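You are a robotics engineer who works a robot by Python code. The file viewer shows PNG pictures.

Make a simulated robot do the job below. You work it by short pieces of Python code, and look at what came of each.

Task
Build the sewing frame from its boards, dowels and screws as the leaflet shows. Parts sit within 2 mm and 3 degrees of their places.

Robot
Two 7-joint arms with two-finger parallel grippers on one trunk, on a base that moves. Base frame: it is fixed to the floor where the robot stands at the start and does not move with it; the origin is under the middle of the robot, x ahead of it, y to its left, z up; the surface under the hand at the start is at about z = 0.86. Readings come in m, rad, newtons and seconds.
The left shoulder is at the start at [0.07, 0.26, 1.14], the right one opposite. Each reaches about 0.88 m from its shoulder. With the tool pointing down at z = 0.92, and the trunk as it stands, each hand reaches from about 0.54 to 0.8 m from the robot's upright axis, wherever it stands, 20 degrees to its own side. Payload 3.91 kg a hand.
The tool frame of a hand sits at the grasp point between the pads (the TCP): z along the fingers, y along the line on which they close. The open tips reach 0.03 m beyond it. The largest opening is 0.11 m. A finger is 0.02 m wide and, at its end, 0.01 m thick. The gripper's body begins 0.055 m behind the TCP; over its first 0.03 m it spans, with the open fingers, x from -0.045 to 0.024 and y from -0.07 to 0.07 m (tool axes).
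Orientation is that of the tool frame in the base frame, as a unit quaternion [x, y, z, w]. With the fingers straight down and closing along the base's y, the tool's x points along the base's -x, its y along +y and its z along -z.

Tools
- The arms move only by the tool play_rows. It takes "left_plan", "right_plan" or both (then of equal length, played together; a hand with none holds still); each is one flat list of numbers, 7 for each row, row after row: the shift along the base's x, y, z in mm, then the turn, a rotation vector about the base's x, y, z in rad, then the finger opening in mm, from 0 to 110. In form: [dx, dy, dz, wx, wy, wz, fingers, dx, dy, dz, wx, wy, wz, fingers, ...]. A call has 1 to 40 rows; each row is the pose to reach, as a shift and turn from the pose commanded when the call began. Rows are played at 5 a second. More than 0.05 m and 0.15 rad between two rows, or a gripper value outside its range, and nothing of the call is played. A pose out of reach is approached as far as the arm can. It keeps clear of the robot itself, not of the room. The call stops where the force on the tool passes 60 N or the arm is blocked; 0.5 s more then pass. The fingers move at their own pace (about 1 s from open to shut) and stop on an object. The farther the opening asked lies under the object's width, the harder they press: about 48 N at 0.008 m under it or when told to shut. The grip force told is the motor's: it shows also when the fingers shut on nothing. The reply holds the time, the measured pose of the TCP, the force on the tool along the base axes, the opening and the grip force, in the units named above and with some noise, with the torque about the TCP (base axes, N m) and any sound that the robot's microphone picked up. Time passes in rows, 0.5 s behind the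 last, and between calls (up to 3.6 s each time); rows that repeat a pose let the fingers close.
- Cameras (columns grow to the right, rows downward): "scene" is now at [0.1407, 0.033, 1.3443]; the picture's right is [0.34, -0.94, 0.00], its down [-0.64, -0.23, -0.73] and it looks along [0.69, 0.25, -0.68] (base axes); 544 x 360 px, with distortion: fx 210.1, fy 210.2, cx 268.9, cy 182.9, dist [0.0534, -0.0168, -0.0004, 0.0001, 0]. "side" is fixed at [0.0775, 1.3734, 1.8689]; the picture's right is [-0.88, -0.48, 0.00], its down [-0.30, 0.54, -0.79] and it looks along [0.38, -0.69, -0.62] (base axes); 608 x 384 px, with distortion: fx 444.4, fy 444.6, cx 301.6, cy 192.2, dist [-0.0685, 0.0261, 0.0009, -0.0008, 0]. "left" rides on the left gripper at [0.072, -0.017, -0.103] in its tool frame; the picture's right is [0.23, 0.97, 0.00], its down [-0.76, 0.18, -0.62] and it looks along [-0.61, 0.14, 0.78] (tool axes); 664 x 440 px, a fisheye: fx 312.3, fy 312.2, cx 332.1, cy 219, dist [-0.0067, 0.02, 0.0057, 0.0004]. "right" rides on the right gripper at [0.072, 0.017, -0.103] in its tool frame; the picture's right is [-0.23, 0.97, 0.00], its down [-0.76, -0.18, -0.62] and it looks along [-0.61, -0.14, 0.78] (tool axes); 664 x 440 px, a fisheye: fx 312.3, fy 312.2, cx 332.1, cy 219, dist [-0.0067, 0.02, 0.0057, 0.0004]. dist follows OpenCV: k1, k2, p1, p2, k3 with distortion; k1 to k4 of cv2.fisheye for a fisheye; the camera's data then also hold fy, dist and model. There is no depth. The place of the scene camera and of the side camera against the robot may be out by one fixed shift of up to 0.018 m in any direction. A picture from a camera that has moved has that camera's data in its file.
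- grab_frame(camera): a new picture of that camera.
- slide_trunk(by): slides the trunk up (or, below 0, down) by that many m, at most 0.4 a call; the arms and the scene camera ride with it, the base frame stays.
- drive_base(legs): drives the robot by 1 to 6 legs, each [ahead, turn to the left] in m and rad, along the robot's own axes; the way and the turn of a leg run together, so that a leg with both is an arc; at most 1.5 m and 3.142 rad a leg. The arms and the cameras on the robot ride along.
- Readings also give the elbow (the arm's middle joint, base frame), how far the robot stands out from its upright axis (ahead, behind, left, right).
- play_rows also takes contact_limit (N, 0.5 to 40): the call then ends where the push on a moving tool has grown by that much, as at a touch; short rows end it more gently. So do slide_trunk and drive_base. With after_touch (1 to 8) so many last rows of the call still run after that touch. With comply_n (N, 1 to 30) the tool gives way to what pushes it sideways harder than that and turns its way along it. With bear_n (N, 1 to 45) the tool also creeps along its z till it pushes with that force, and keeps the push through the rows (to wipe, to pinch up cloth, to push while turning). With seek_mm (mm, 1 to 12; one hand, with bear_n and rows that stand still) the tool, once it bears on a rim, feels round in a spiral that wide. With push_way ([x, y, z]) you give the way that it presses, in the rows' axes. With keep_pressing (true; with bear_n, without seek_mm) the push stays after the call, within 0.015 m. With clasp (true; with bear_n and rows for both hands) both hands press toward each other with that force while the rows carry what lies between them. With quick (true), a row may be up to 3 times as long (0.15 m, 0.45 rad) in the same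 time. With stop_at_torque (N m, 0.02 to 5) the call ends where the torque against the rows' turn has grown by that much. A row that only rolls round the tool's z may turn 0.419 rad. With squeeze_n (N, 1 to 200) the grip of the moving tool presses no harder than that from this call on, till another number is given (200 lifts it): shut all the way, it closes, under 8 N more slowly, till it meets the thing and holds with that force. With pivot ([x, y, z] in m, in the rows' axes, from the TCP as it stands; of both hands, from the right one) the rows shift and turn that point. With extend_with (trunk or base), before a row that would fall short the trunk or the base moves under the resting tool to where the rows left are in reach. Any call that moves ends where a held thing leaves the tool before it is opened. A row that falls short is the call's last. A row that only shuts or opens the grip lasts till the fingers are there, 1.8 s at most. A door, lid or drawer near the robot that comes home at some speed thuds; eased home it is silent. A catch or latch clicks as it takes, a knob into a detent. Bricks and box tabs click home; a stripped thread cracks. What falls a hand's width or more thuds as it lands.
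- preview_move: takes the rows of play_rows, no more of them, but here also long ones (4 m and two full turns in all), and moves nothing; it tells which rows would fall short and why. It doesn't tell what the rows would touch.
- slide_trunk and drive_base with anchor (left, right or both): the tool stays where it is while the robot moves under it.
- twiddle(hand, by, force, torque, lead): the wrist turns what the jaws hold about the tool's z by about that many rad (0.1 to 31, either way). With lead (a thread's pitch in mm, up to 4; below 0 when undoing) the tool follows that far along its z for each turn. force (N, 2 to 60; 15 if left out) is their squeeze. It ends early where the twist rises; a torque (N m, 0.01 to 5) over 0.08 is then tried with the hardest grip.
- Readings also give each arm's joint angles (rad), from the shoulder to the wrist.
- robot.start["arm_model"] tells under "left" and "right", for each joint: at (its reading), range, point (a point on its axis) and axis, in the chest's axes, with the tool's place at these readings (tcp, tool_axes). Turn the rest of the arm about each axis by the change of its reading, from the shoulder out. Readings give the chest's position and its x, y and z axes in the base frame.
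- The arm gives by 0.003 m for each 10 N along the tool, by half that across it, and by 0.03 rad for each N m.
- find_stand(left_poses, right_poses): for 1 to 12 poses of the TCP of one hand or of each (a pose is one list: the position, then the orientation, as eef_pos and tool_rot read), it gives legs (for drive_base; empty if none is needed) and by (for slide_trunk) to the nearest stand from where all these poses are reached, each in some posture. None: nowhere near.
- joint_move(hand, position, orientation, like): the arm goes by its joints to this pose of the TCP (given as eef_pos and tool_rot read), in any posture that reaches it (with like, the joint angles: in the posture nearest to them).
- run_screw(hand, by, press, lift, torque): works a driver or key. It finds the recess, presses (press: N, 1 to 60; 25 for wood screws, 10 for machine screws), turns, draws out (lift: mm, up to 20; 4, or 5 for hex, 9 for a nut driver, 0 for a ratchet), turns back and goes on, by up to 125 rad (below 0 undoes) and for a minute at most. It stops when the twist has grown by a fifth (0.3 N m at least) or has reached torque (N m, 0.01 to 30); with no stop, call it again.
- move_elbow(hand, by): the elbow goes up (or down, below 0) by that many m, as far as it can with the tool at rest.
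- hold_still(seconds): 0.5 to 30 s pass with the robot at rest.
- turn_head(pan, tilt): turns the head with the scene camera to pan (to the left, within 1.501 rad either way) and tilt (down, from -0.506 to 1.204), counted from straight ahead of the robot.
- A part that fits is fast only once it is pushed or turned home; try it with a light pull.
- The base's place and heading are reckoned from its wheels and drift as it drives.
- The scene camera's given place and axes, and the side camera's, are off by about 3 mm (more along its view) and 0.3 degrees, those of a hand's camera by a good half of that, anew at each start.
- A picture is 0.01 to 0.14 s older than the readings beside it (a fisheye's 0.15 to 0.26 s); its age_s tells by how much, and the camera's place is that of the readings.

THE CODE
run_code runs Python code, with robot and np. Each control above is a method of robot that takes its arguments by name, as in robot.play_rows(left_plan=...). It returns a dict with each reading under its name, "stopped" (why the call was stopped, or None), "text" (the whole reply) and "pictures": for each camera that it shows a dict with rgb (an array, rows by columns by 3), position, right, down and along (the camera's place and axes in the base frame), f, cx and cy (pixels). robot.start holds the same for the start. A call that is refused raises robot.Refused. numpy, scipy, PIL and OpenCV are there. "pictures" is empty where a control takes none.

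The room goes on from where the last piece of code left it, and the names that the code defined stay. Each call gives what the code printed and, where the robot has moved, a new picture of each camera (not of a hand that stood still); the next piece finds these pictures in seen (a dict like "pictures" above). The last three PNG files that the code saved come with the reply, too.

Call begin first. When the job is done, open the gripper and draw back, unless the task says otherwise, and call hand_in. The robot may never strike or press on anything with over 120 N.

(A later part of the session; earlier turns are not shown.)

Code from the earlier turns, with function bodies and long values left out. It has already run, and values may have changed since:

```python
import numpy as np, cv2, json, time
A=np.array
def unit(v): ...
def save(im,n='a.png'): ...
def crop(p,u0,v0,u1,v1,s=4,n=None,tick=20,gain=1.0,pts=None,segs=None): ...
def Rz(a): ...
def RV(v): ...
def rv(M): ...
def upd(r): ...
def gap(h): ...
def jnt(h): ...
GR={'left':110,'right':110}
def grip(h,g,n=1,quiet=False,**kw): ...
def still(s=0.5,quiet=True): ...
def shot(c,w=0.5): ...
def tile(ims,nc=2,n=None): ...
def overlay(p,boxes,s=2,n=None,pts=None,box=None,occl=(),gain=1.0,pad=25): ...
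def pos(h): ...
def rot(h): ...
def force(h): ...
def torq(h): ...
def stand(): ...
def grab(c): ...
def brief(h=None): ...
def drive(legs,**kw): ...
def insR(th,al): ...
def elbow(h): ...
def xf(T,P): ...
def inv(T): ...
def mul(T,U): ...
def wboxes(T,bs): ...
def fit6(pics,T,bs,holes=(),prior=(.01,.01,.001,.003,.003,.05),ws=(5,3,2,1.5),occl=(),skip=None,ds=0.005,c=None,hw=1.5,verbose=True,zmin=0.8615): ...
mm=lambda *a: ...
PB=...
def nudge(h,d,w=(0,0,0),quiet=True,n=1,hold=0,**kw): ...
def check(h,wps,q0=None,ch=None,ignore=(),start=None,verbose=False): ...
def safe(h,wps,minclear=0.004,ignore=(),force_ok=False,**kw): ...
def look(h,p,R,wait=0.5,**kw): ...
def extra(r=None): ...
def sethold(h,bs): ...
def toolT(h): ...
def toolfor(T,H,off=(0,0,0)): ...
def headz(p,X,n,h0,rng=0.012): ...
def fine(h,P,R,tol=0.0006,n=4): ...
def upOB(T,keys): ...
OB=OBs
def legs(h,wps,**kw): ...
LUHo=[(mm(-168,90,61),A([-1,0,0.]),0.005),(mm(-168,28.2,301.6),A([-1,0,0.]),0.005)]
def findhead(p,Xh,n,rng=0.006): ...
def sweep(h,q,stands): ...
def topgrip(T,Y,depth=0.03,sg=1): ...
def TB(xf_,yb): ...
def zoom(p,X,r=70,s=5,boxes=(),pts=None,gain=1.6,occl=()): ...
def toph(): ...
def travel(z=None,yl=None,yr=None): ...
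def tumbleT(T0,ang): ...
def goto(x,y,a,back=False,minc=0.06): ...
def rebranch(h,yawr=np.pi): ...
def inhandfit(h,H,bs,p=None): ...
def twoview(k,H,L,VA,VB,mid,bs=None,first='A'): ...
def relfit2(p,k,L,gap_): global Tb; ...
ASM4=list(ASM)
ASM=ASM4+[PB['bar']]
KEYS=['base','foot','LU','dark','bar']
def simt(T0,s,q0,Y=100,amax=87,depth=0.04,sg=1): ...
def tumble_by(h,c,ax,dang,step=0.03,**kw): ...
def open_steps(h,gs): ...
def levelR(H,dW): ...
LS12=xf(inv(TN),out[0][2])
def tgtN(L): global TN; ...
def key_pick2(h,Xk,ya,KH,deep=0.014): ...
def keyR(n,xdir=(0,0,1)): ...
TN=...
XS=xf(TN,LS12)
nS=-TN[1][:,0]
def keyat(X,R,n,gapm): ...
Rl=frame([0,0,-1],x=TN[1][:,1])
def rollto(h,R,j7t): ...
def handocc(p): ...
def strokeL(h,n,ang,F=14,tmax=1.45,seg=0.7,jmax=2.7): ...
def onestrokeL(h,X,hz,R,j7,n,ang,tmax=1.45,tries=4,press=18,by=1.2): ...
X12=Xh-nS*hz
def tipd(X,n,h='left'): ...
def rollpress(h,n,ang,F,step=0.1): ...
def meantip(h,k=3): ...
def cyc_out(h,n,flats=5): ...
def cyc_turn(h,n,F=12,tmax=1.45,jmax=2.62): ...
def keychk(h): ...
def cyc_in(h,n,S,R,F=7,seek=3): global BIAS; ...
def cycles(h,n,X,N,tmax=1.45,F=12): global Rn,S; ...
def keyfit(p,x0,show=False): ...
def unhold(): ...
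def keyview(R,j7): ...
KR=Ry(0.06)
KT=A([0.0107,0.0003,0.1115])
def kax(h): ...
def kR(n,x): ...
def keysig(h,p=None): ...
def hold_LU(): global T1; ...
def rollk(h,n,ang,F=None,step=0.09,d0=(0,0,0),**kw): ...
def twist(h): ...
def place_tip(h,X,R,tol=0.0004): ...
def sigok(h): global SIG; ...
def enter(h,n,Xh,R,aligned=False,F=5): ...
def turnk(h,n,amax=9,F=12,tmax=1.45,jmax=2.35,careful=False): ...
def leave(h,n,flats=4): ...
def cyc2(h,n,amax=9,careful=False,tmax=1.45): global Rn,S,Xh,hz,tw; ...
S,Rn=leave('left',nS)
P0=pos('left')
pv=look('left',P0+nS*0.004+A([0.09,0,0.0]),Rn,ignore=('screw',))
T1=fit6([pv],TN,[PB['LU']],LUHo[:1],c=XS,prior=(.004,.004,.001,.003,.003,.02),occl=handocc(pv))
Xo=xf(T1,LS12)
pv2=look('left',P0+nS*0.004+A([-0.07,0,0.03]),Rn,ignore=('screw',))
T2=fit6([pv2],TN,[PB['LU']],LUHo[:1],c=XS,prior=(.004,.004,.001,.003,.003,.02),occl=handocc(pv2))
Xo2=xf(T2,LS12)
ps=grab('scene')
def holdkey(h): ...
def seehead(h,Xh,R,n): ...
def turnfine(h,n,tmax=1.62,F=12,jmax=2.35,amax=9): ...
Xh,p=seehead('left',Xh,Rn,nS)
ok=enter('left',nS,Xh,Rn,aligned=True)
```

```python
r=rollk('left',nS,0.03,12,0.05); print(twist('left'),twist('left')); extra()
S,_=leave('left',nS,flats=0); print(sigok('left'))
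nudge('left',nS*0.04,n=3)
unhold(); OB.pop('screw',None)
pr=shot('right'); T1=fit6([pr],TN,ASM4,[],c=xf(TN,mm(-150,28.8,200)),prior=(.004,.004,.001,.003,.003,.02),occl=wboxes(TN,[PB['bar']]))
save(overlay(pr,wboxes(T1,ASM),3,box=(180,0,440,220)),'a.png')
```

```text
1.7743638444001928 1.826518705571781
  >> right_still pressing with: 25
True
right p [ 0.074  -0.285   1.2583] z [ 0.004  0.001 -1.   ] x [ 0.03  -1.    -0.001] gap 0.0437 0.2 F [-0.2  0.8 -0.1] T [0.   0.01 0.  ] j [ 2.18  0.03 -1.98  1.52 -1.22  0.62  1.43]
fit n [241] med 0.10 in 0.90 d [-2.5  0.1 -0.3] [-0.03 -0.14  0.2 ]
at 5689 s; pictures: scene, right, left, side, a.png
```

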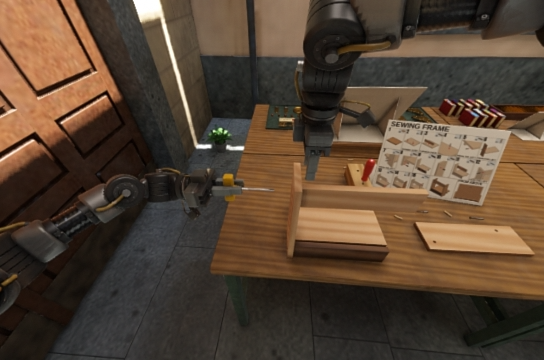

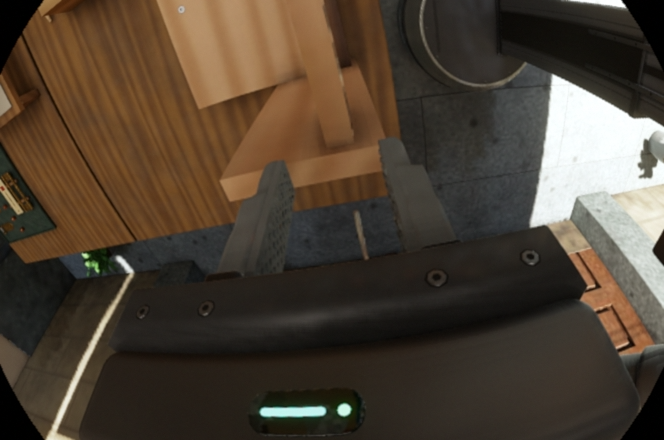

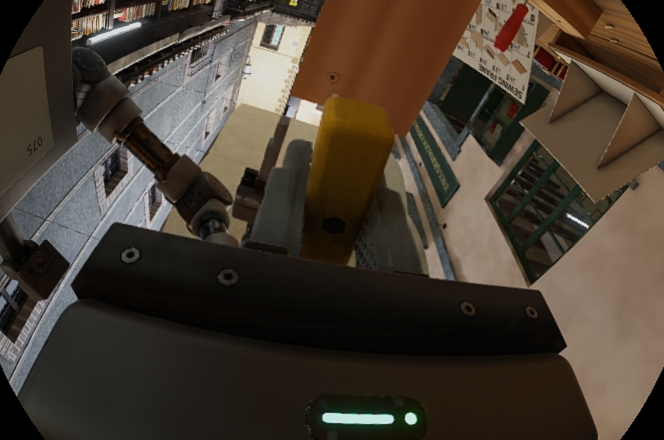

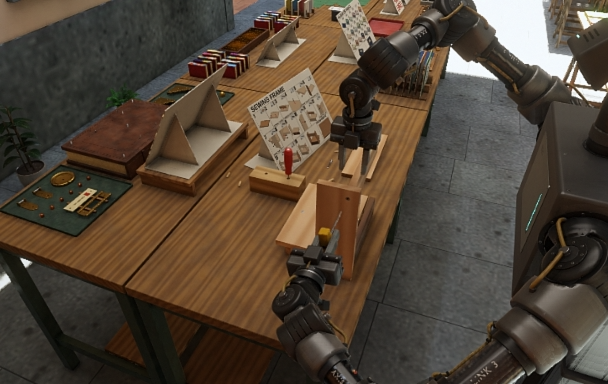

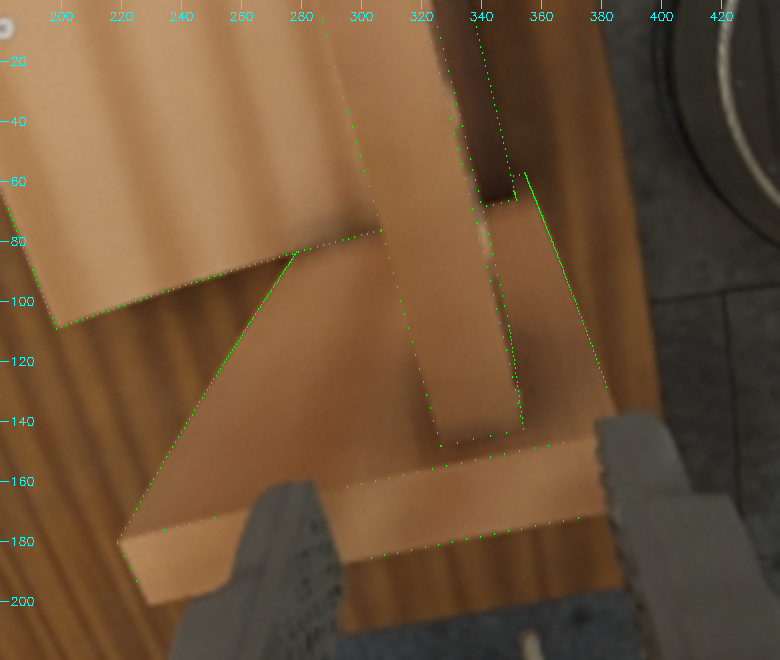

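```python
TN=T1; upOB(TN,KEYS)
def untumble(TN_):
    c=xf(TN_,mm(-168,56,0)); c[2]=0.86; yw=np.arctan2(TN_[1][1,1],TN_[1][0,1]); Rn_=Rz(yw)@A([[0,1.,0],[-1,0,0],[0,0,1]]); Tn_=(c-Rn_@mm(-168,56,0),Rn_)
    Q=RV(Rn_[:,1]*-np.pi/2); return (c+Q@(Tn_[0]-c),Q@Tn_[1])
T0=untumble(TN); print(T0)
for z in (1.28,1.33):
    s=stand().copy(); s[3]=z; print(s); simt(T0,s,A([2.05,-0.12,-2.07,1.54,-1.02,0.49,0.05]),amax=86)
upOB(TN,KEYS)
```

```text
(array([ 0.0444, -0.2548,  1.028 ]), array([[ 0.    ,  0.9995, -0.033 ],
       [-0.    ,  0.033 ,  0.9995],
       [ 1.    , -0.    ,  0.    ]]))
[-0.4549 -0.2444 -0.0029  1.28  ]
0 [ 0.142 -0.191  1.138] [ 2.05 -0.37 -2.32  0.9  -1.06  0.91 -0.27] 0.000 (np.float64(0.03277009514069352), 'body', 'dark') [-0.07 -0.35  1.42] 0.03
7 [ 0.143 -0.226  1.143] [ 2.04 -0.14 -2.13  1.11 -1.06  0.73 -0.26] 0.000 (np.float64(0.03280623827538231), 'body', 'dark') [-0.05 -0.43  1.43] 0.26
14 [ 0.145 -0.261  1.144] [ 2.02  0.05 -2.04  1.27 -1.    0.64 -0.25] 0.000 (np.float64(0.03281905045765894), 'body', 'dark') [-0.04 -0.5   1.43] 0.45
22 [ 0.146 -0.297  1.141] [ 1.98  0.22 -1.99  1.38 -0.93  0.59 -0.27] 0.000 (np.float64(0.03272822920748743), 'body', 'dark') [-0.04 -0.56  1.42] 0.54
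29 [ 0.147 -0.331  1.133] [ 1.93  0.37 -1.96  1.45 -0.85  0.58 -0.32] 0.000 (np.float64(0.032742507589858284), 'body', 'dark') [-0.04 -0.62  1.4 ] 0.61
36 [ 0.148 -0.365  1.121] [ 1.87  0.51 -1.94  1.49 -0.77  0.6  -0.38] 0.000 (np.float64(0.032746904266675834), 'body', 'dark') [-0.05 -0.66  1.37] 0.63
43 [ 0.149 -0.396  1.105] [ 1.8   0.62 -1.92  1.49 -0.69  0.64 -0.45] 0.000 (np.float64(0.032746086586406375), 'body', 'dark') [-0.07 -0.7   1.34] 0.64
50 [ 0.15  -0.426  1.085] [ 1.71  0.7  -1.91  1.45 -0.6   0.72 -0.52] 0.000 (np.float64(0.032740325931551434), 'body', 'dark') [-0.08 -0.73  1.31] 0.66
57 [ 0.151 -0.452  1.061] [ 1.61  0.76 -1.89  1.39 -0.51  0.82 -0.59] 0.000 (np.float64(0.032729203092172914), 'body', 'dark') [-0.09 -0.74  1.28] 0.68
64 [ 0.152 -0.476  1.035] [ 1.49  0.78 -1.86  1.29 -0.41  0.95 -0.64] 0.000 (np.float64(0.032709156459797085), 'body', 'dark') [-0.1  -0.75  1.25] 0.7
72 [ 0.152 -0.496  1.005] [ 1.36  0.78 -1.81  1.15 -0.31  1.1  -0.67] 0.000 (np.float64(0.03266624014028492), 'body', 'dark') [-0.1  -0.75  1.21] 0.75
79 [ 0.153 -0.512  0.974] [ 1.21  0.73 -1.74  0.96 -0.22  1.28 -0.68] 0.000 (np.float64(0.03281422396877732), 'body', 'dark') [-0.1  -0.73  1.17] 0.73
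86 [ 0.153 -0.524  0.94 ] [ 1.08  0.62 -1.66  0.68 -0.14  1.5  -0.69] 0.000 (np.float64(0.0042432476893241415), 'forearm', 'RU') [-0.1  -0.7   1.12] 0.5
[-0.4549 -0.2444 -0.0029  1.33  ]
0 [ 0.142 -0.191  1.138] [ 1.96 -0.35 -2.3   0.93 -1.03  0.8  -0.23] 0.000 (np.float64(0.03279598161491602), 'body', 'dark') [-0.06 -0.35  1.44] 0.05
7 [ 0.143 -0.226  1.143] [ 1.96 -0.13 -2.15  1.15 -1.    0.64 -0.22] 0.000 (np.float64(0.03280887014714852), 'body', 'dark') [-0.04 -0.43  1.46] 0.27
14 [ 0.145 -0.261  1.144] [ 1.94  0.06 -2.07  1.3  -0.93  0.56 -0.23] 0.000 (np.float64(0.03282069861595576), 'body', 'dark') [-0.03 -0.5   1.45] 0.46
22 [ 0.146 -0.297  1.141] [ 1.91  0.22 -2.03  1.41 -0.85  0.52 -0.26] 0.000 (np.float64(0.032734871077916575), 'body', 'dark') [-0.03 -0.56  1.44] 0.53
29 [ 0.147 -0.331  1.133] [ 1.86  0.37 -2.01  1.47 -0.77  0.51 -0.32] 0.000 (np.float64(0.03274546929886972), 'body', 'dark') [-0.03 -0.62  1.42] 0.55
36 [ 0.148 -0.365  1.121] [ 1.8   0.5  -2.    1.49 -0.68  0.54 -0.4 ] 0.000 (np.float64(0.032747264612466034), 'body', 'dark') [-0.05 -0.66  1.4 ] 0.57
43 [ 0.149 -0.396  1.105] [ 1.73  0.6  -1.99  1.47 -0.6   0.61 -0.47] 0.000 (np.float64(0.03274348890526942), 'body', 'dark') [-0.06 -0.7   1.37] 0.58
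50 [ 0.15  -0.426  1.085] [ 1.64  0.68 -1.97  1.42 -0.5   0.7  -0.55] 0.000 (np.float64(0.032733179517721124), 'body', 'dark') [-0.07 -0.72  1.34] 0.59
57 [ 0.151 -0.452  1.061] [ 1.54  0.73 -1.95  1.33 -0.41  0.82 -0.61] 0.000 (np.float64(0.032714983978752214), 'body', 'dark') [-0.08 -0.74  1.31] 0.61
64 [ 0.152 -0.476  1.035] [ 1.41  0.74 -1.92  1.21 -0.31  0.97 -0.65] 0.000 (np.float64(0.032678968525244836), 'body', 'dark') [-0.09 -0.74  1.27] 0.65
72 [ 0.152 -0.496  1.005] [ 1.27  0.71 -1.86  1.03 -0.21  1.15 -0.68] 0.000 (np.float64(0.03281784445549988), 'body', 'dark') [-0.1  -0.73  1.23] 0.71
79 [ 0.153 -0.512  0.974] [ 1.13  0.63 -1.77  0.77 -0.13  1.36 -0.68] 0.000 (np.float64(0.032785341955066515), 'body', 'dark') [-0.1  -0.71  1.19] 0.64
86 [ 0.153 -0.524  0.94 ] [ 0.97  0.39 -1.65  0.18  0.    1.76 -0.63] 0.003 (np.float64(0.006585476349827642), 'forearm', 'RU') [-0.09 -0.62  1.12] 0.15
at 5689 s; pictures: none, as the robot has not moved
```

```python
r=upd(robot.move_elbow(hand='left',by=float(1.28-elbow('left')[2])))
Rp=insR(-0.5,0.5)
w=[(A([0.05,0.0,1.22]),rot('left'))]; safe('left',w,quiet=True)
rollto('left',kR(nS,(0,0,1)),-1.8)
w=[(A([0.02,0.15,1.25]),insR(-1.0,0.3)),(A([0.0,0.3,1.25]),insR(-0.3,0.3))]
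print(check('left',w)); legs('left',w); brief('left'); print(sigok('left'))
GR['right']=70
legs('right',[(A([0.06,-0.45,1.28]),Rz(-0.8)@Rl),(A([0.07,-0.68,1.27]),Rl)]); brief('right')
print(sweep('left',A(jnt('left')),[(-0.365,-0.245,0,1.35)]),sweep('right',A(jnt('right')),[(-0.365,-0.245,0,1.35)]))
drive([[0.09,0]]); print(sigok('left'))
pr=shot('right'); save(overlay(pr,wboxes(TN,ASM)+OB['RU'],2),'a.png')
```

```text
{'clear': 0.171, 'part': 'held', 'what': 'LU', 'err': 0.0, 'elbow': 1.253, 'q': array([ 2.29,  1.98, -1.99,  2.09, -0.66,  0.07, -1.7 ]), 'tight': []}
left p [-0.0017  0.3021  1.2477] z [ 0.914 -0.282 -0.293] x [ 0.28  -0.086  0.956] gap 0.0211 43.8 F [-0.1  0.5 -1.1] T [ 0.    0.   -0.01] j [ 2.03  1.94 -1.86  2.1  -0.5   0.09 -1.67]
True
right p [ 0.0687 -0.679   1.2685] z [-0.002  0.002 -1.   ] x [ 1.     0.027 -0.002] gap 0.0697 0.0 F [ 0.3 -0.   0.3] T [-0.02 -0.02  0.  ] j [ 2.45  0.69 -2.52  1.6  -1.26  0.62 -0.91]
(0.372, 'upper', 'LU', array([-0.36, -0.24,  0.  ,  1.35])) (0.161, 'body', 'bar', array([-0.36, -0.24,  0.  ,  1.35]))
stand [-0.366  -0.2457 -0.0033  1.344 ] None
True
at 5710 s; pictures: scene, right, left, side, a.png
```

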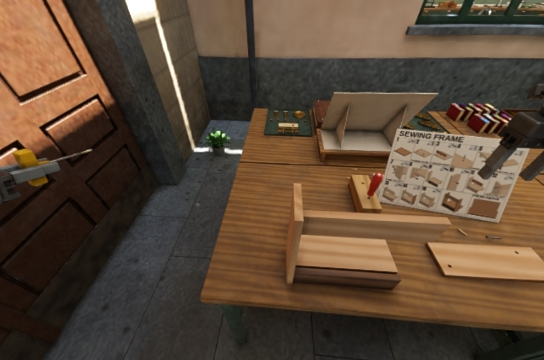

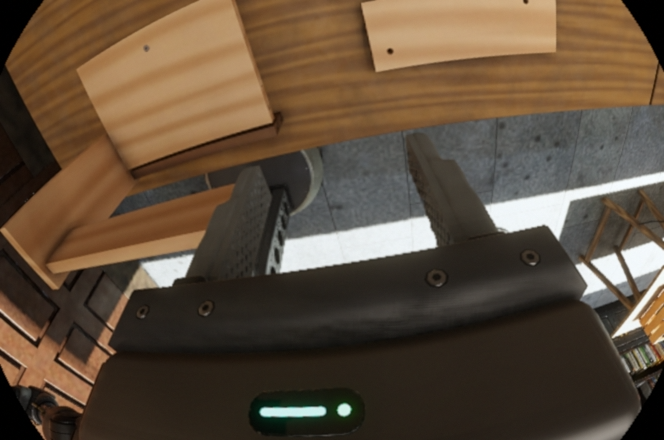

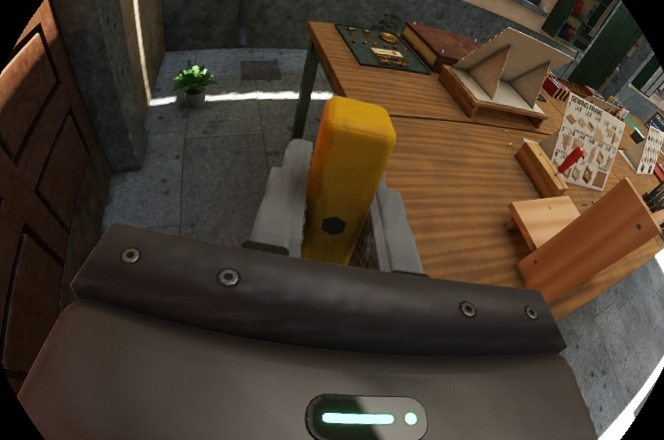

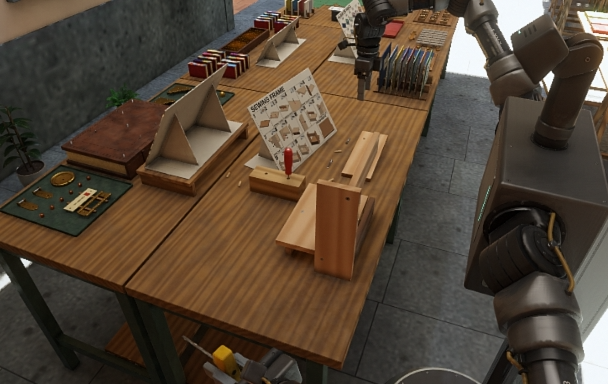

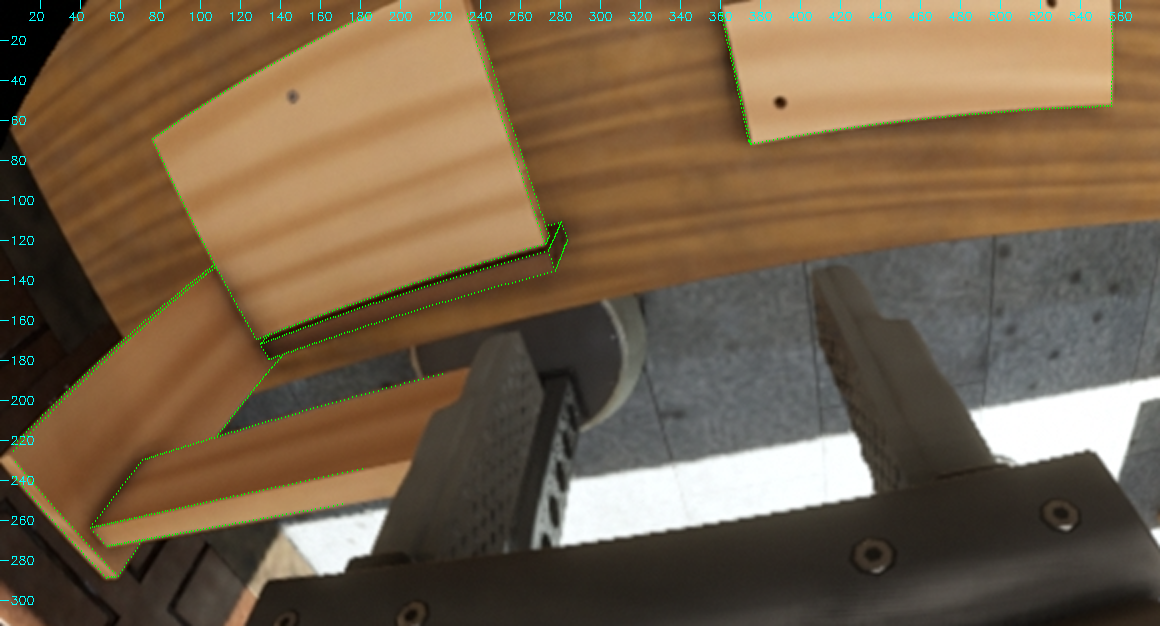

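```python
TN=fit6([pr],TN,ASM,[],c=xf(TN,mm(100,100,60)),prior=(.004,.004,.001,.003,.003,.02)); upOB(TN,KEYS)
T0=untumble(TN); cP=xf(T0,mm(-168,56,0)); cP[2]=0.86; axP=unit(T0[1][:,1]*A([1,1,0]))
Hg0=mul(inv(topgrip(T0,100,0.04,1)),T0)
Pg,Rg=toolfor(tumbleT(T0,np.deg2rad(86)),Hg0); print(Pg)
GR['right']=106
Pa=Pg+A([0,0,0.014])-Rg[:,2]*0.085
w=[(A([0.15,-0.67,1.24]),Rl),(A([0.155,-0.665,1.12]),RV(axP*-0.8)@Rg),(Pa-Rg[:,2]*0.015+A([0,0,0.06]),RV(axP*-0.3)@Rg),(Pa,Rg)]
print(check('right',w)); legs('right',w); brief('right')
pr=shot('right'); T1=fit6([pr],TN,ASM,[],c=xf(TN,mm(150,100,60)),prior=(.004,.004,.002,.003,.003,.02))
save(overlay(pr,wboxes(T1,ASM),2,box=(0,0,664,440)),'a.png')
```

```text
fit n [684] med 0.14 in 0.90 d [-0.5  0.1  0.8] [0.04 0.07 0.01]
[ 0.1527 -0.5242  0.9402]
{'clear': 0.021, 'part': 'forearm', 'what': 'RU', 'err': 0.0, 'elbow': 1.178, 'q': array([ 0.95,  0.82, -1.68,  0.81, -0.1 ,  1.56, -0.8 ]), 'tight': [(3, 0.06)]}
right p [ 0.1559 -0.6095  0.9605] z [-0.032  0.997 -0.065] x [ 1.     0.031 -0.002] gap 0.1057 0.0 F [ 0.3 -0.   0.7] T [0. 0. 0.] j [ 0.97  0.8  -1.68  0.78 -0.31  1.58 -0.99]
fit n [461] med 0.14 in 0.85 d [-0.6 -0.9  0.7] [ 0.01 -0.01 -0.36]
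at 5717 s; pictures: scene, right, side, a.png
```

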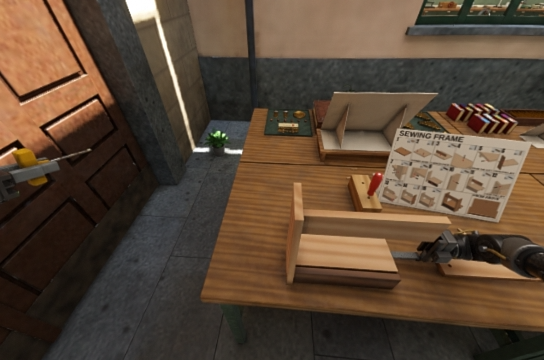

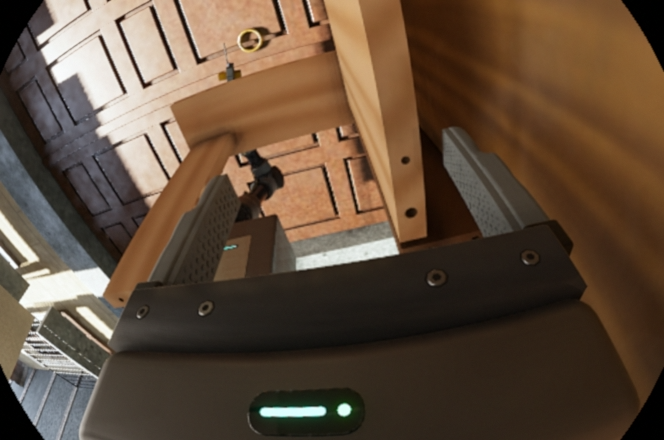

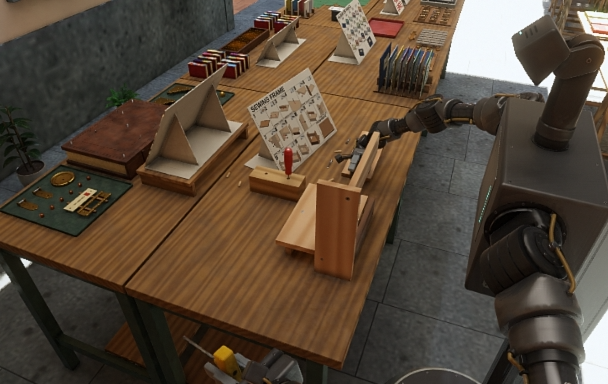

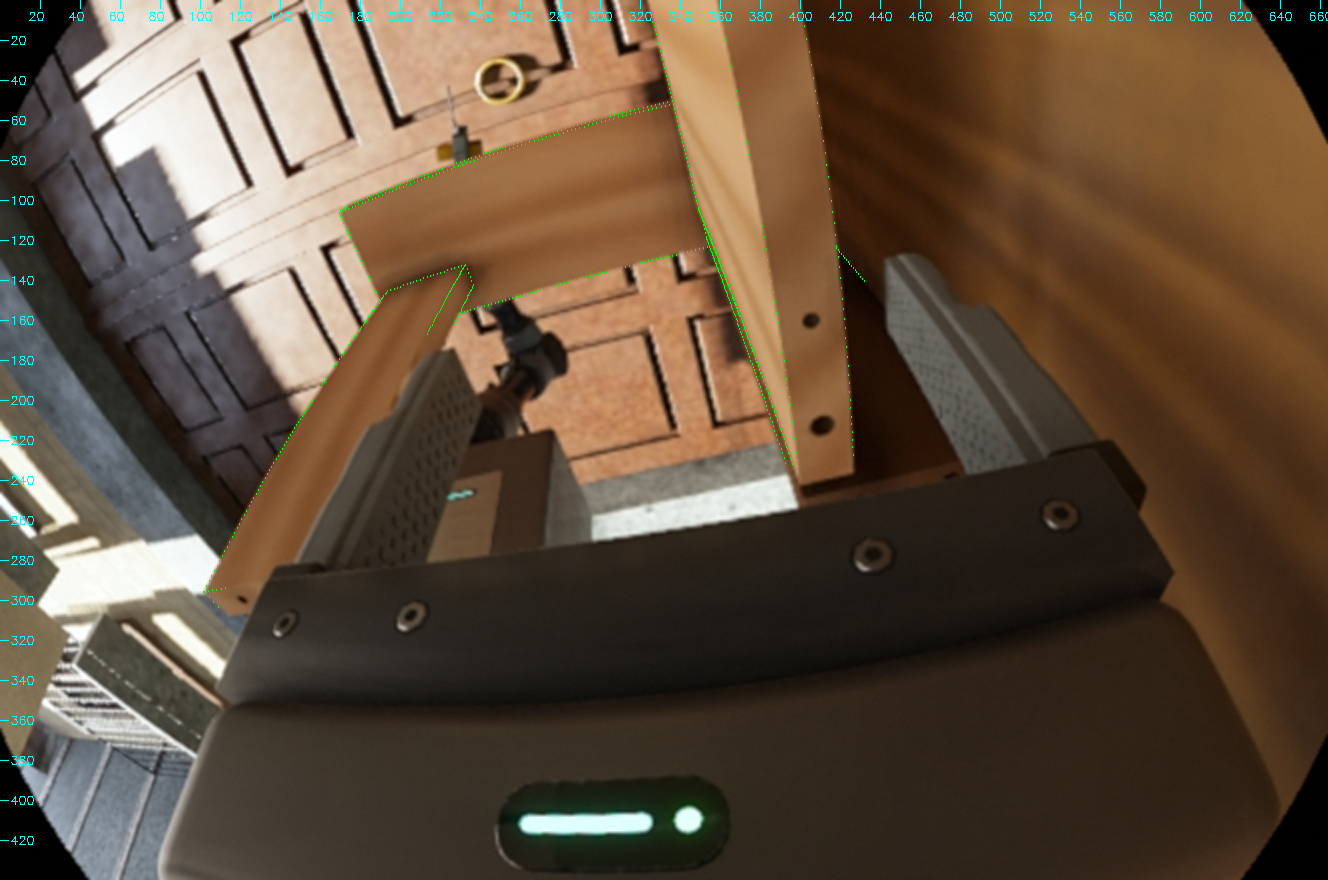

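```python
r=safe('right',[(Pg+A([0,0,0.014]),Rg)],ignore=('base',),contact_limit=4,quiet=True); assert not r['stopped']
nudge('right',[0,0,-0.007],n=2); grip('right',88,quiet=True); 
nudge('right',Pg-pos('right'),rv(Rg@rot('right').T),n=2); grip('right',70,quiet=True); fine('right',Pg,Rg,n=2); brief('right')
open_steps('right',[60,55,50,46,42,38,34,30,26,22])
grip('right',0,3,squeeze_n=200); still(0.5); brief('right')
pr=grab('right'); Tn=mul(toolT('right'),Hg0); save(overlay(pr,wboxes(Tn,ASM),2,box=(0,0,664,440)),'a.png')
```

```text
right p [ 0.1527 -0.5245  0.9405] z [-0.03   0.997 -0.069] x [1.    0.03  0.002] gap 0.0696 0.0 F [-0.1  0.4  0.4] T [-0.03 -0.03  0.02] j [ 0.9   0.77 -1.57  0.99 -0.32  1.32 -0.98]
60 60.2 [-0.6 -0.1 -0.8] [ 0.1  -0.01  0.01] None []
55 55.9 [ 0.6 -0.4 -4.3] [ 0.29 -0.    0.01] None []
50 50.6 [ 0.1 -0.9 -7.2] [0.25 0.04 0.  ] None []
46 46.4 [-0.1 -0.3 -7.8] [0.31 0.04 0.03] None []
42 43.1 [ 0.5  0.8 -8.5] [0.36 0.01 0.02] None []
38 39.1 [-0.3  0.9 -7.9] [0.39 0.04 0.  ] None []
34 34.9 [-0.1  1.2 -7.7] [0.37 0.   0.01] None []
30 30.7 [ 0.1  0.6 -7.6] [0.31 0.03 0.01] None []
26 26.6 [ 0.   1.7 -8. ] [ 0.36 -0.01  0.  ] None []
22 22.9 [-0.3  2.  -8.3] [ 0.26  0.01 -0.03] None []
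right p [ 0.1525 -0.524   0.9379] z [-0.032  0.998 -0.062] x [ 1.     0.031 -0.002] gap 0.0181 47.8 F [-0.4  2.1 -4.2] T [ 0.12 -0.05  0.05] j [ 0.9   0.77 -1.57  0.98 -0.32  1.33 -0.98]
right p [ 0.1526 -0.524   0.938 ] z [-0.032  0.998 -0.062] x [ 1.     0.031 -0.002] gap 0.0181 47.6 F [-0.3  2.5 -2.9] T [ 0.14 -0.01  0.09] j [ 0.9   0.77 -1.57  0.98 -0.32  1.33 -0.98]
at 5733 s; pictures: scene, right, side, a.png
```

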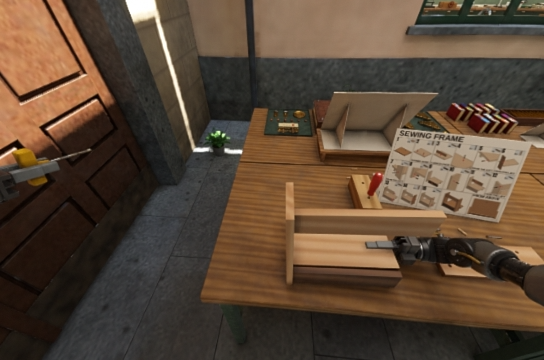

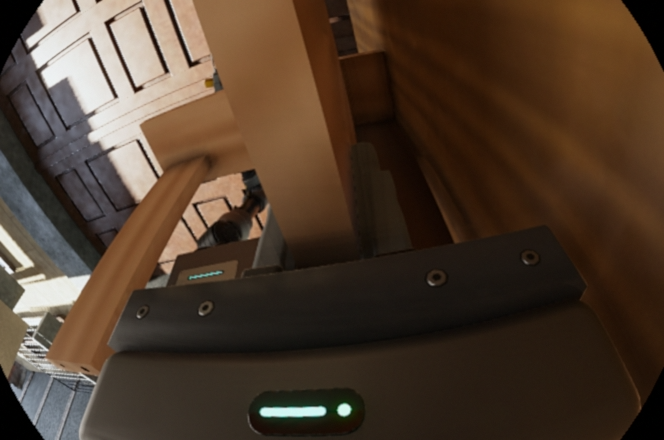

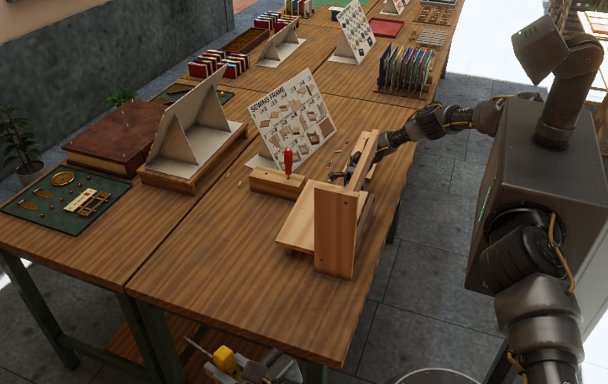

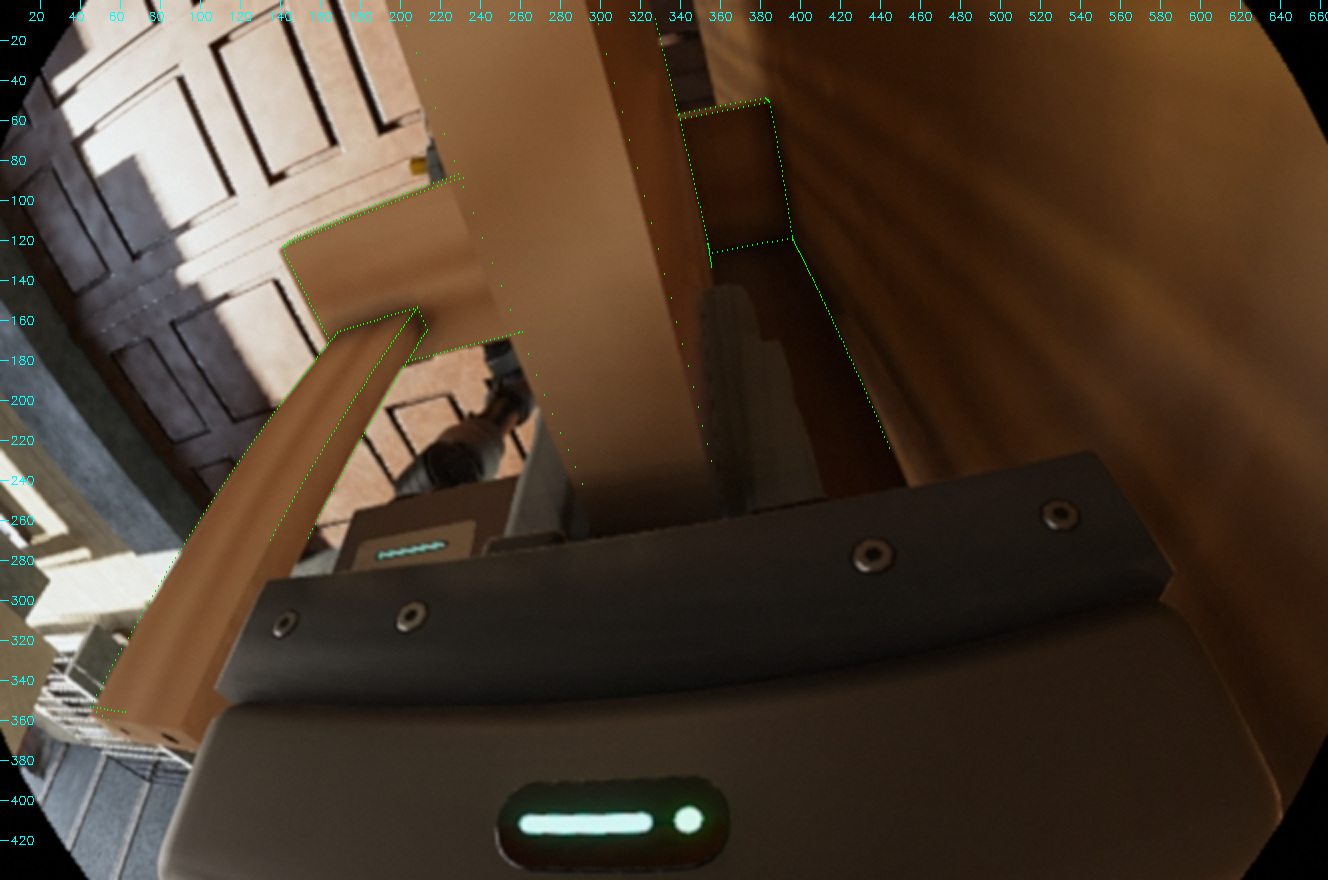

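```python
extra(); ang=86
for d in (4,10,15,15,15,12):
    r=tumble_by('right',cP,axP,-np.deg2rad(d),0.025); ang-=d; print(ang,r['stopped'])
    Tn=mul(toolT('right'),Hg0); print('   ',np.round(xf(Tn,mm(-168,0,0)),4),np.round(xf(Tn,mm(-168,112,0)),4))
    if r['stopped'] or np.linalg.norm(force('right'))>18: break
pr=grab('right'); save(overlay(pr,wboxes(Tn,ASM),2,box=(0,0,664,440)),'a.png')
```

```text
right p [ 0.1516 -0.5176  0.9572] z [-0.032  0.99  -0.134] x [ 0.999  0.032 -0.003] gap 0.0181 48.0 F [-0.1  1.9 -8.4] T [ 0.01  0.06 -0.03] j [ 0.95  0.83 -1.57  1.13 -0.36  1.2  -0.96]
82 None
    [ 0.0429 -0.2536  0.8598] [ 0.1549 -0.25    0.8594]
right p [ 0.1511 -0.4965  1.0022] z [-0.029  0.95  -0.312] x [ 1.     0.03  -0.001] gap 0.0181 47.9 F [ 0.6  3.4 -9.1] T [-0.02  0.03 -0.2 ] j [ 1.09  0.93 -1.58  1.42 -0.47  0.9  -0.89]
72 None
    [ 0.0437 -0.2544  0.8577] [ 0.1556 -0.2511  0.8576]
right p [ 0.1511 -0.4528  1.0603] z [-0.028  0.835 -0.549] x [ 0.999  0.033 -0.002] gap 0.0181 47.9 F [-0.2  3.2 -8.9] T [-0.31 -0.01 -0.04] j [ 1.3   0.93 -1.57  1.7  -0.68  0.54 -0.72]
57 None
    [ 0.0443 -0.2574  0.8568] [ 0.1562 -0.2537  0.8566]
right p [ 0.148  -0.3916  1.1072] z [-0.022  0.656 -0.754] x [ 1.     0.03  -0.002] gap 0.0181 47.7 F [-0.   2.8 -8.7] T [-0.42 -0.09 -0.02] j [ 1.5   0.78 -1.57  1.85 -0.91  0.29 -0.46]
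42 None
    [ 0.0433 -0.2582  0.8577] [ 0.1552 -0.2548  0.8575]
right p [ 0.1462 -0.323   1.1347] z [-0.014  0.426 -0.905] x [ 1.     0.031 -0.   ] gap 0.0181 48.3 F [  0.5   3.3 -11.1] T [-0.69 -0.12 -0.09] j [ 1.66  0.48 -1.6   1.83 -1.13  0.18 -0.2 ]
27 None
    [ 0.0441 -0.2628  0.8572] [ 0.1561 -0.2593  0.8572]
right p [ 0.1452 -0.2667  1.1409] z [-0.009  0.221 -0.975] x [ 1.     0.03  -0.002] gap 0.0181 47.5 F [ -0.3   1.1 -16.2] T [-1.25 -0.11  0.  ] j [ 1.79  0.2  -1.7   1.69 -1.23  0.22 -0.07]
15 None
    [ 0.0446 -0.2677  0.8565] [ 0.1565 -0.2644  0.8563]
at 5747 s; pictures: scene, right, side, a.png
```

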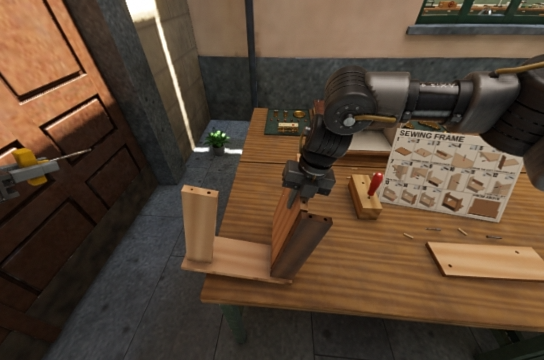

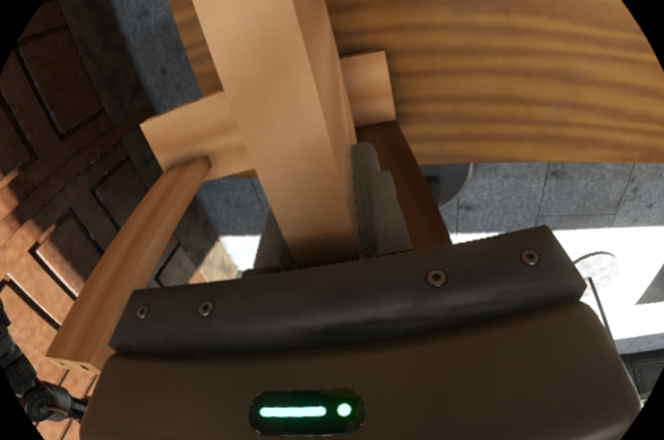

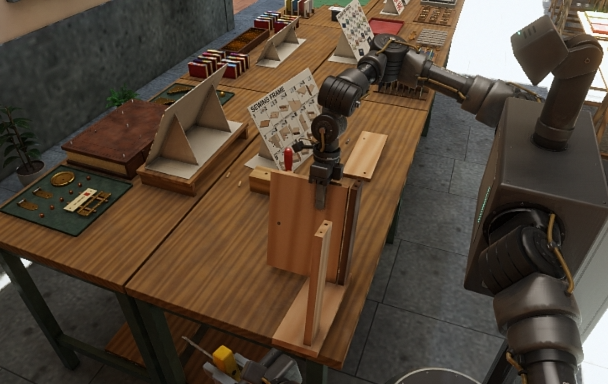

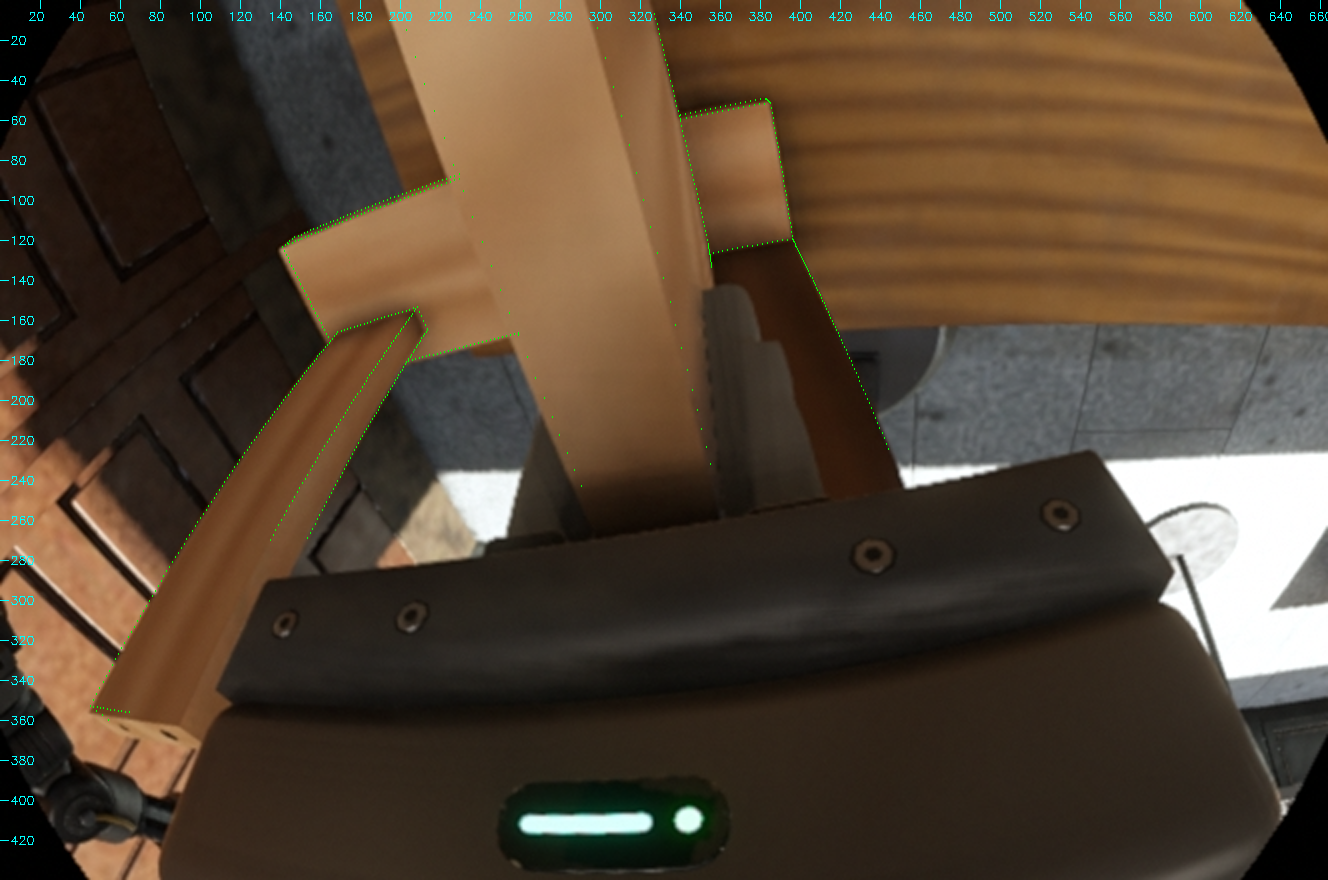

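```python
for i in range(6):
    nudge('right',[0,0,-0.0015],n=1); still(0.5)
    if force('right')[2]>-5: break
brief('right')
def tilt(h='right'): return np.arcsin(np.clip(rot(h)[:,2]@np.cross([0,0,1.],axP),-1,1))
for d in (5,4,2,1.5,1,1,1):
    Tn=mul(toolT('right'),Hg0); c=xf(Tn,mm(-168,56,0)); c[2]=0.86
    r=tumble_by('right',c,axP,-np.deg2rad(d),0.015); still(0.5); print('tilt %.2f'%np.rad2deg(tilt()),np.round(force('right'),1),np.round(torq('right'),2),np.round(xf(Tn,mm(-168,56,0)),4))
    if np.rad2deg(tilt())<0.35: break
```

```text
right p [ 0.1444 -0.2661  1.1415] z [-0.005  0.225 -0.974] x [1.    0.031 0.002] gap 0.0181 47.7 F [ 3.1  1.3 -2.8] T [-1.24 -0.13 -0.01] j [ 1.79  0.2  -1.7   1.7  -1.23  0.22 -0.06]
right p [ 0.1425 -0.242   1.1401] z [-0.003  0.134 -0.991] x [1.    0.029 0.001] gap 0.0181 47.9 F [ 4.   2.3 -3.5] T [-1.23 -0.08 -0.01] j [ 1.83  0.07 -1.76  1.61 -1.26  0.26 -0.04]
tilt 7.69 [ 4.1  2.2 -3.5] [-1.2  -0.06 -0.01] [ 0.1009 -0.2644  0.8568]
right p [ 0.1427 -0.2222  1.1392] z [-0.     0.066 -0.998] x [1.    0.029 0.002] gap 0.0181 47.7 F [ 1.7  1.7 -5. ] T [-1.27 -0.12 -0.01] j [ 1.87 -0.04 -1.84  1.53 -1.23  0.31 -0.02]
tilt 3.67 [ 2.   1.6 -5.2] [-1.25 -0.13  0.01] [ 0.0994 -0.2661  0.8564]
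right p [ 0.1428 -0.2119  1.1361] z [ 0.001  0.028 -1.   ] x [1.    0.029 0.001] gap 0.0181 48.0 F [ 3.3  1.7 -4.1] T [-1.37 -0.15  0.07] j [ 1.88 -0.09 -1.86  1.48 -1.25  0.33 -0.02]
tilt 1.60 [ 4.3  1.9 -3.4] [-1.38 -0.1   0.03] [ 0.1004 -0.2662  0.8577]
right p [ 0.1412 -0.2058  1.1341] z [ 0.     0.006 -1.   ] x [1.    0.029 0.   ] gap 0.0181 48.0 F [ 2.5  1.4 -5.3] T [-1.31 -0.06  0.04] j [ 1.88 -0.13 -1.87  1.44 -1.27  0.35 -0.03]
tilt 0.34 [ 2.8  1.9 -5.4] [-1.34 -0.12  0.05] [ 0.1008 -0.2663  0.8564]
at 5758 s; pictures: scene, right, side
```

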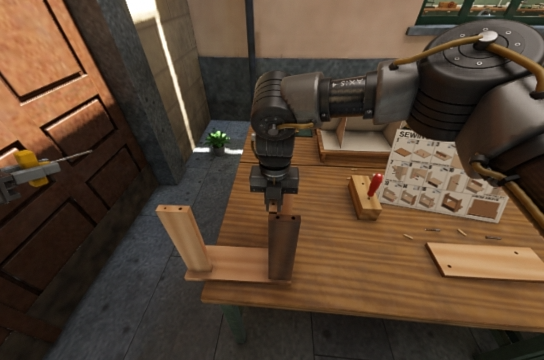

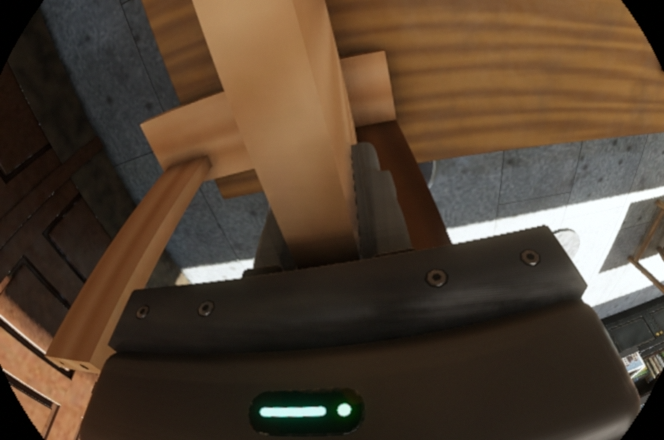

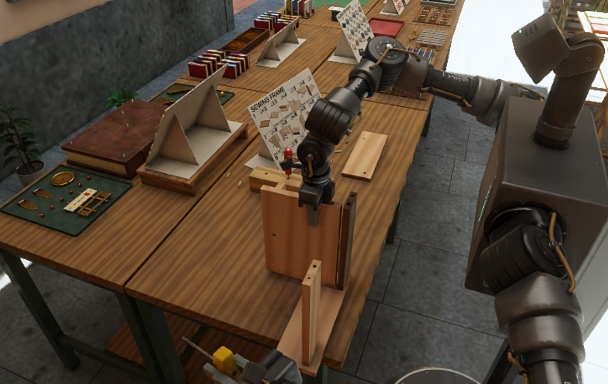

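```python
for i in range(6):
    still(0.5); t=torq('right'); f=force('right'); print(np.round(f,1),np.round(t,2),'tilt %.2f'%np.rad2deg(tilt()))
    if np.linalg.norm(t)<0.2 and np.linalg.norm(f)<3: break
    nudge('right',np.clip(f*0.00012,-0.001,0.001),np.clip(t*0.022,-0.018,0.018),n=2)
Tb=mul(toolT('right'),Hg0)
grip('right',24,1,quiet=True); grip('right',60,2,quiet=True); nudge('right',[0,0,0.09],n=6); brief('right')
yw=np.arctan2(Tb[1][1,1],Tb[1][0,1]); c=xf(Tb,mm(0,0,0)); Tb=(A([c[0],c[1],1.028]),Rz(yw)@TB(0,0)[1])
pr=shot('right'); Tb=fit6([pr],Tb,ASM,[],c=xf(Tb,mm(100,60,100)),prior=(.005,.005,.001,.003,.003,.02)); upOB(Tb,KEYS); print(Tb)
save(overlay(pr,wboxes(Tb,ASM),2),'a.png')
```

```text
[ 2.2  1.8 -5.3] [-1.39 -0.08  0.02] tilt 0.34
[ 2.1  2.6 -2.8] [-0.88 -0.11 -0.01] tilt -0.01
[ 1.6  1.9 -2.5] [-0.37 -0.04  0.  ] tilt -0.01
[ 1.7  2.7 -0. ] [-0.1   0.05  0.  ] tilt -0.01
[-0.1  2.4  0.3] [-0.01  0.   -0.02] tilt -0.12
right p [ 0.1424 -0.2041  1.2224] z [-0.    -0.006 -1.   ] x [ 0.999  0.033 -0.   ] gap 0.06 0.0 F [ 1.2 -0.4 -0.2] T [-0.03 -0.01  0.02] j [ 2.12 -0.15 -1.92  1.41 -1.23  0.6  -0.04]
fit n [488] med 0.14 in 0.95 d [ 0.1  0.9 -0.4] [-0.08 -0.15  0.14]
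(array([ 0.0447, -0.2675,  1.0275]), array([[-0.0027,  0.9994, -0.0351],
       [ 0.0014,  0.0351,  0.9994],
       [ 1.    ,  0.0026, -0.0015]]))
at 5768 s; pictures: scene, right, side, a.png
```

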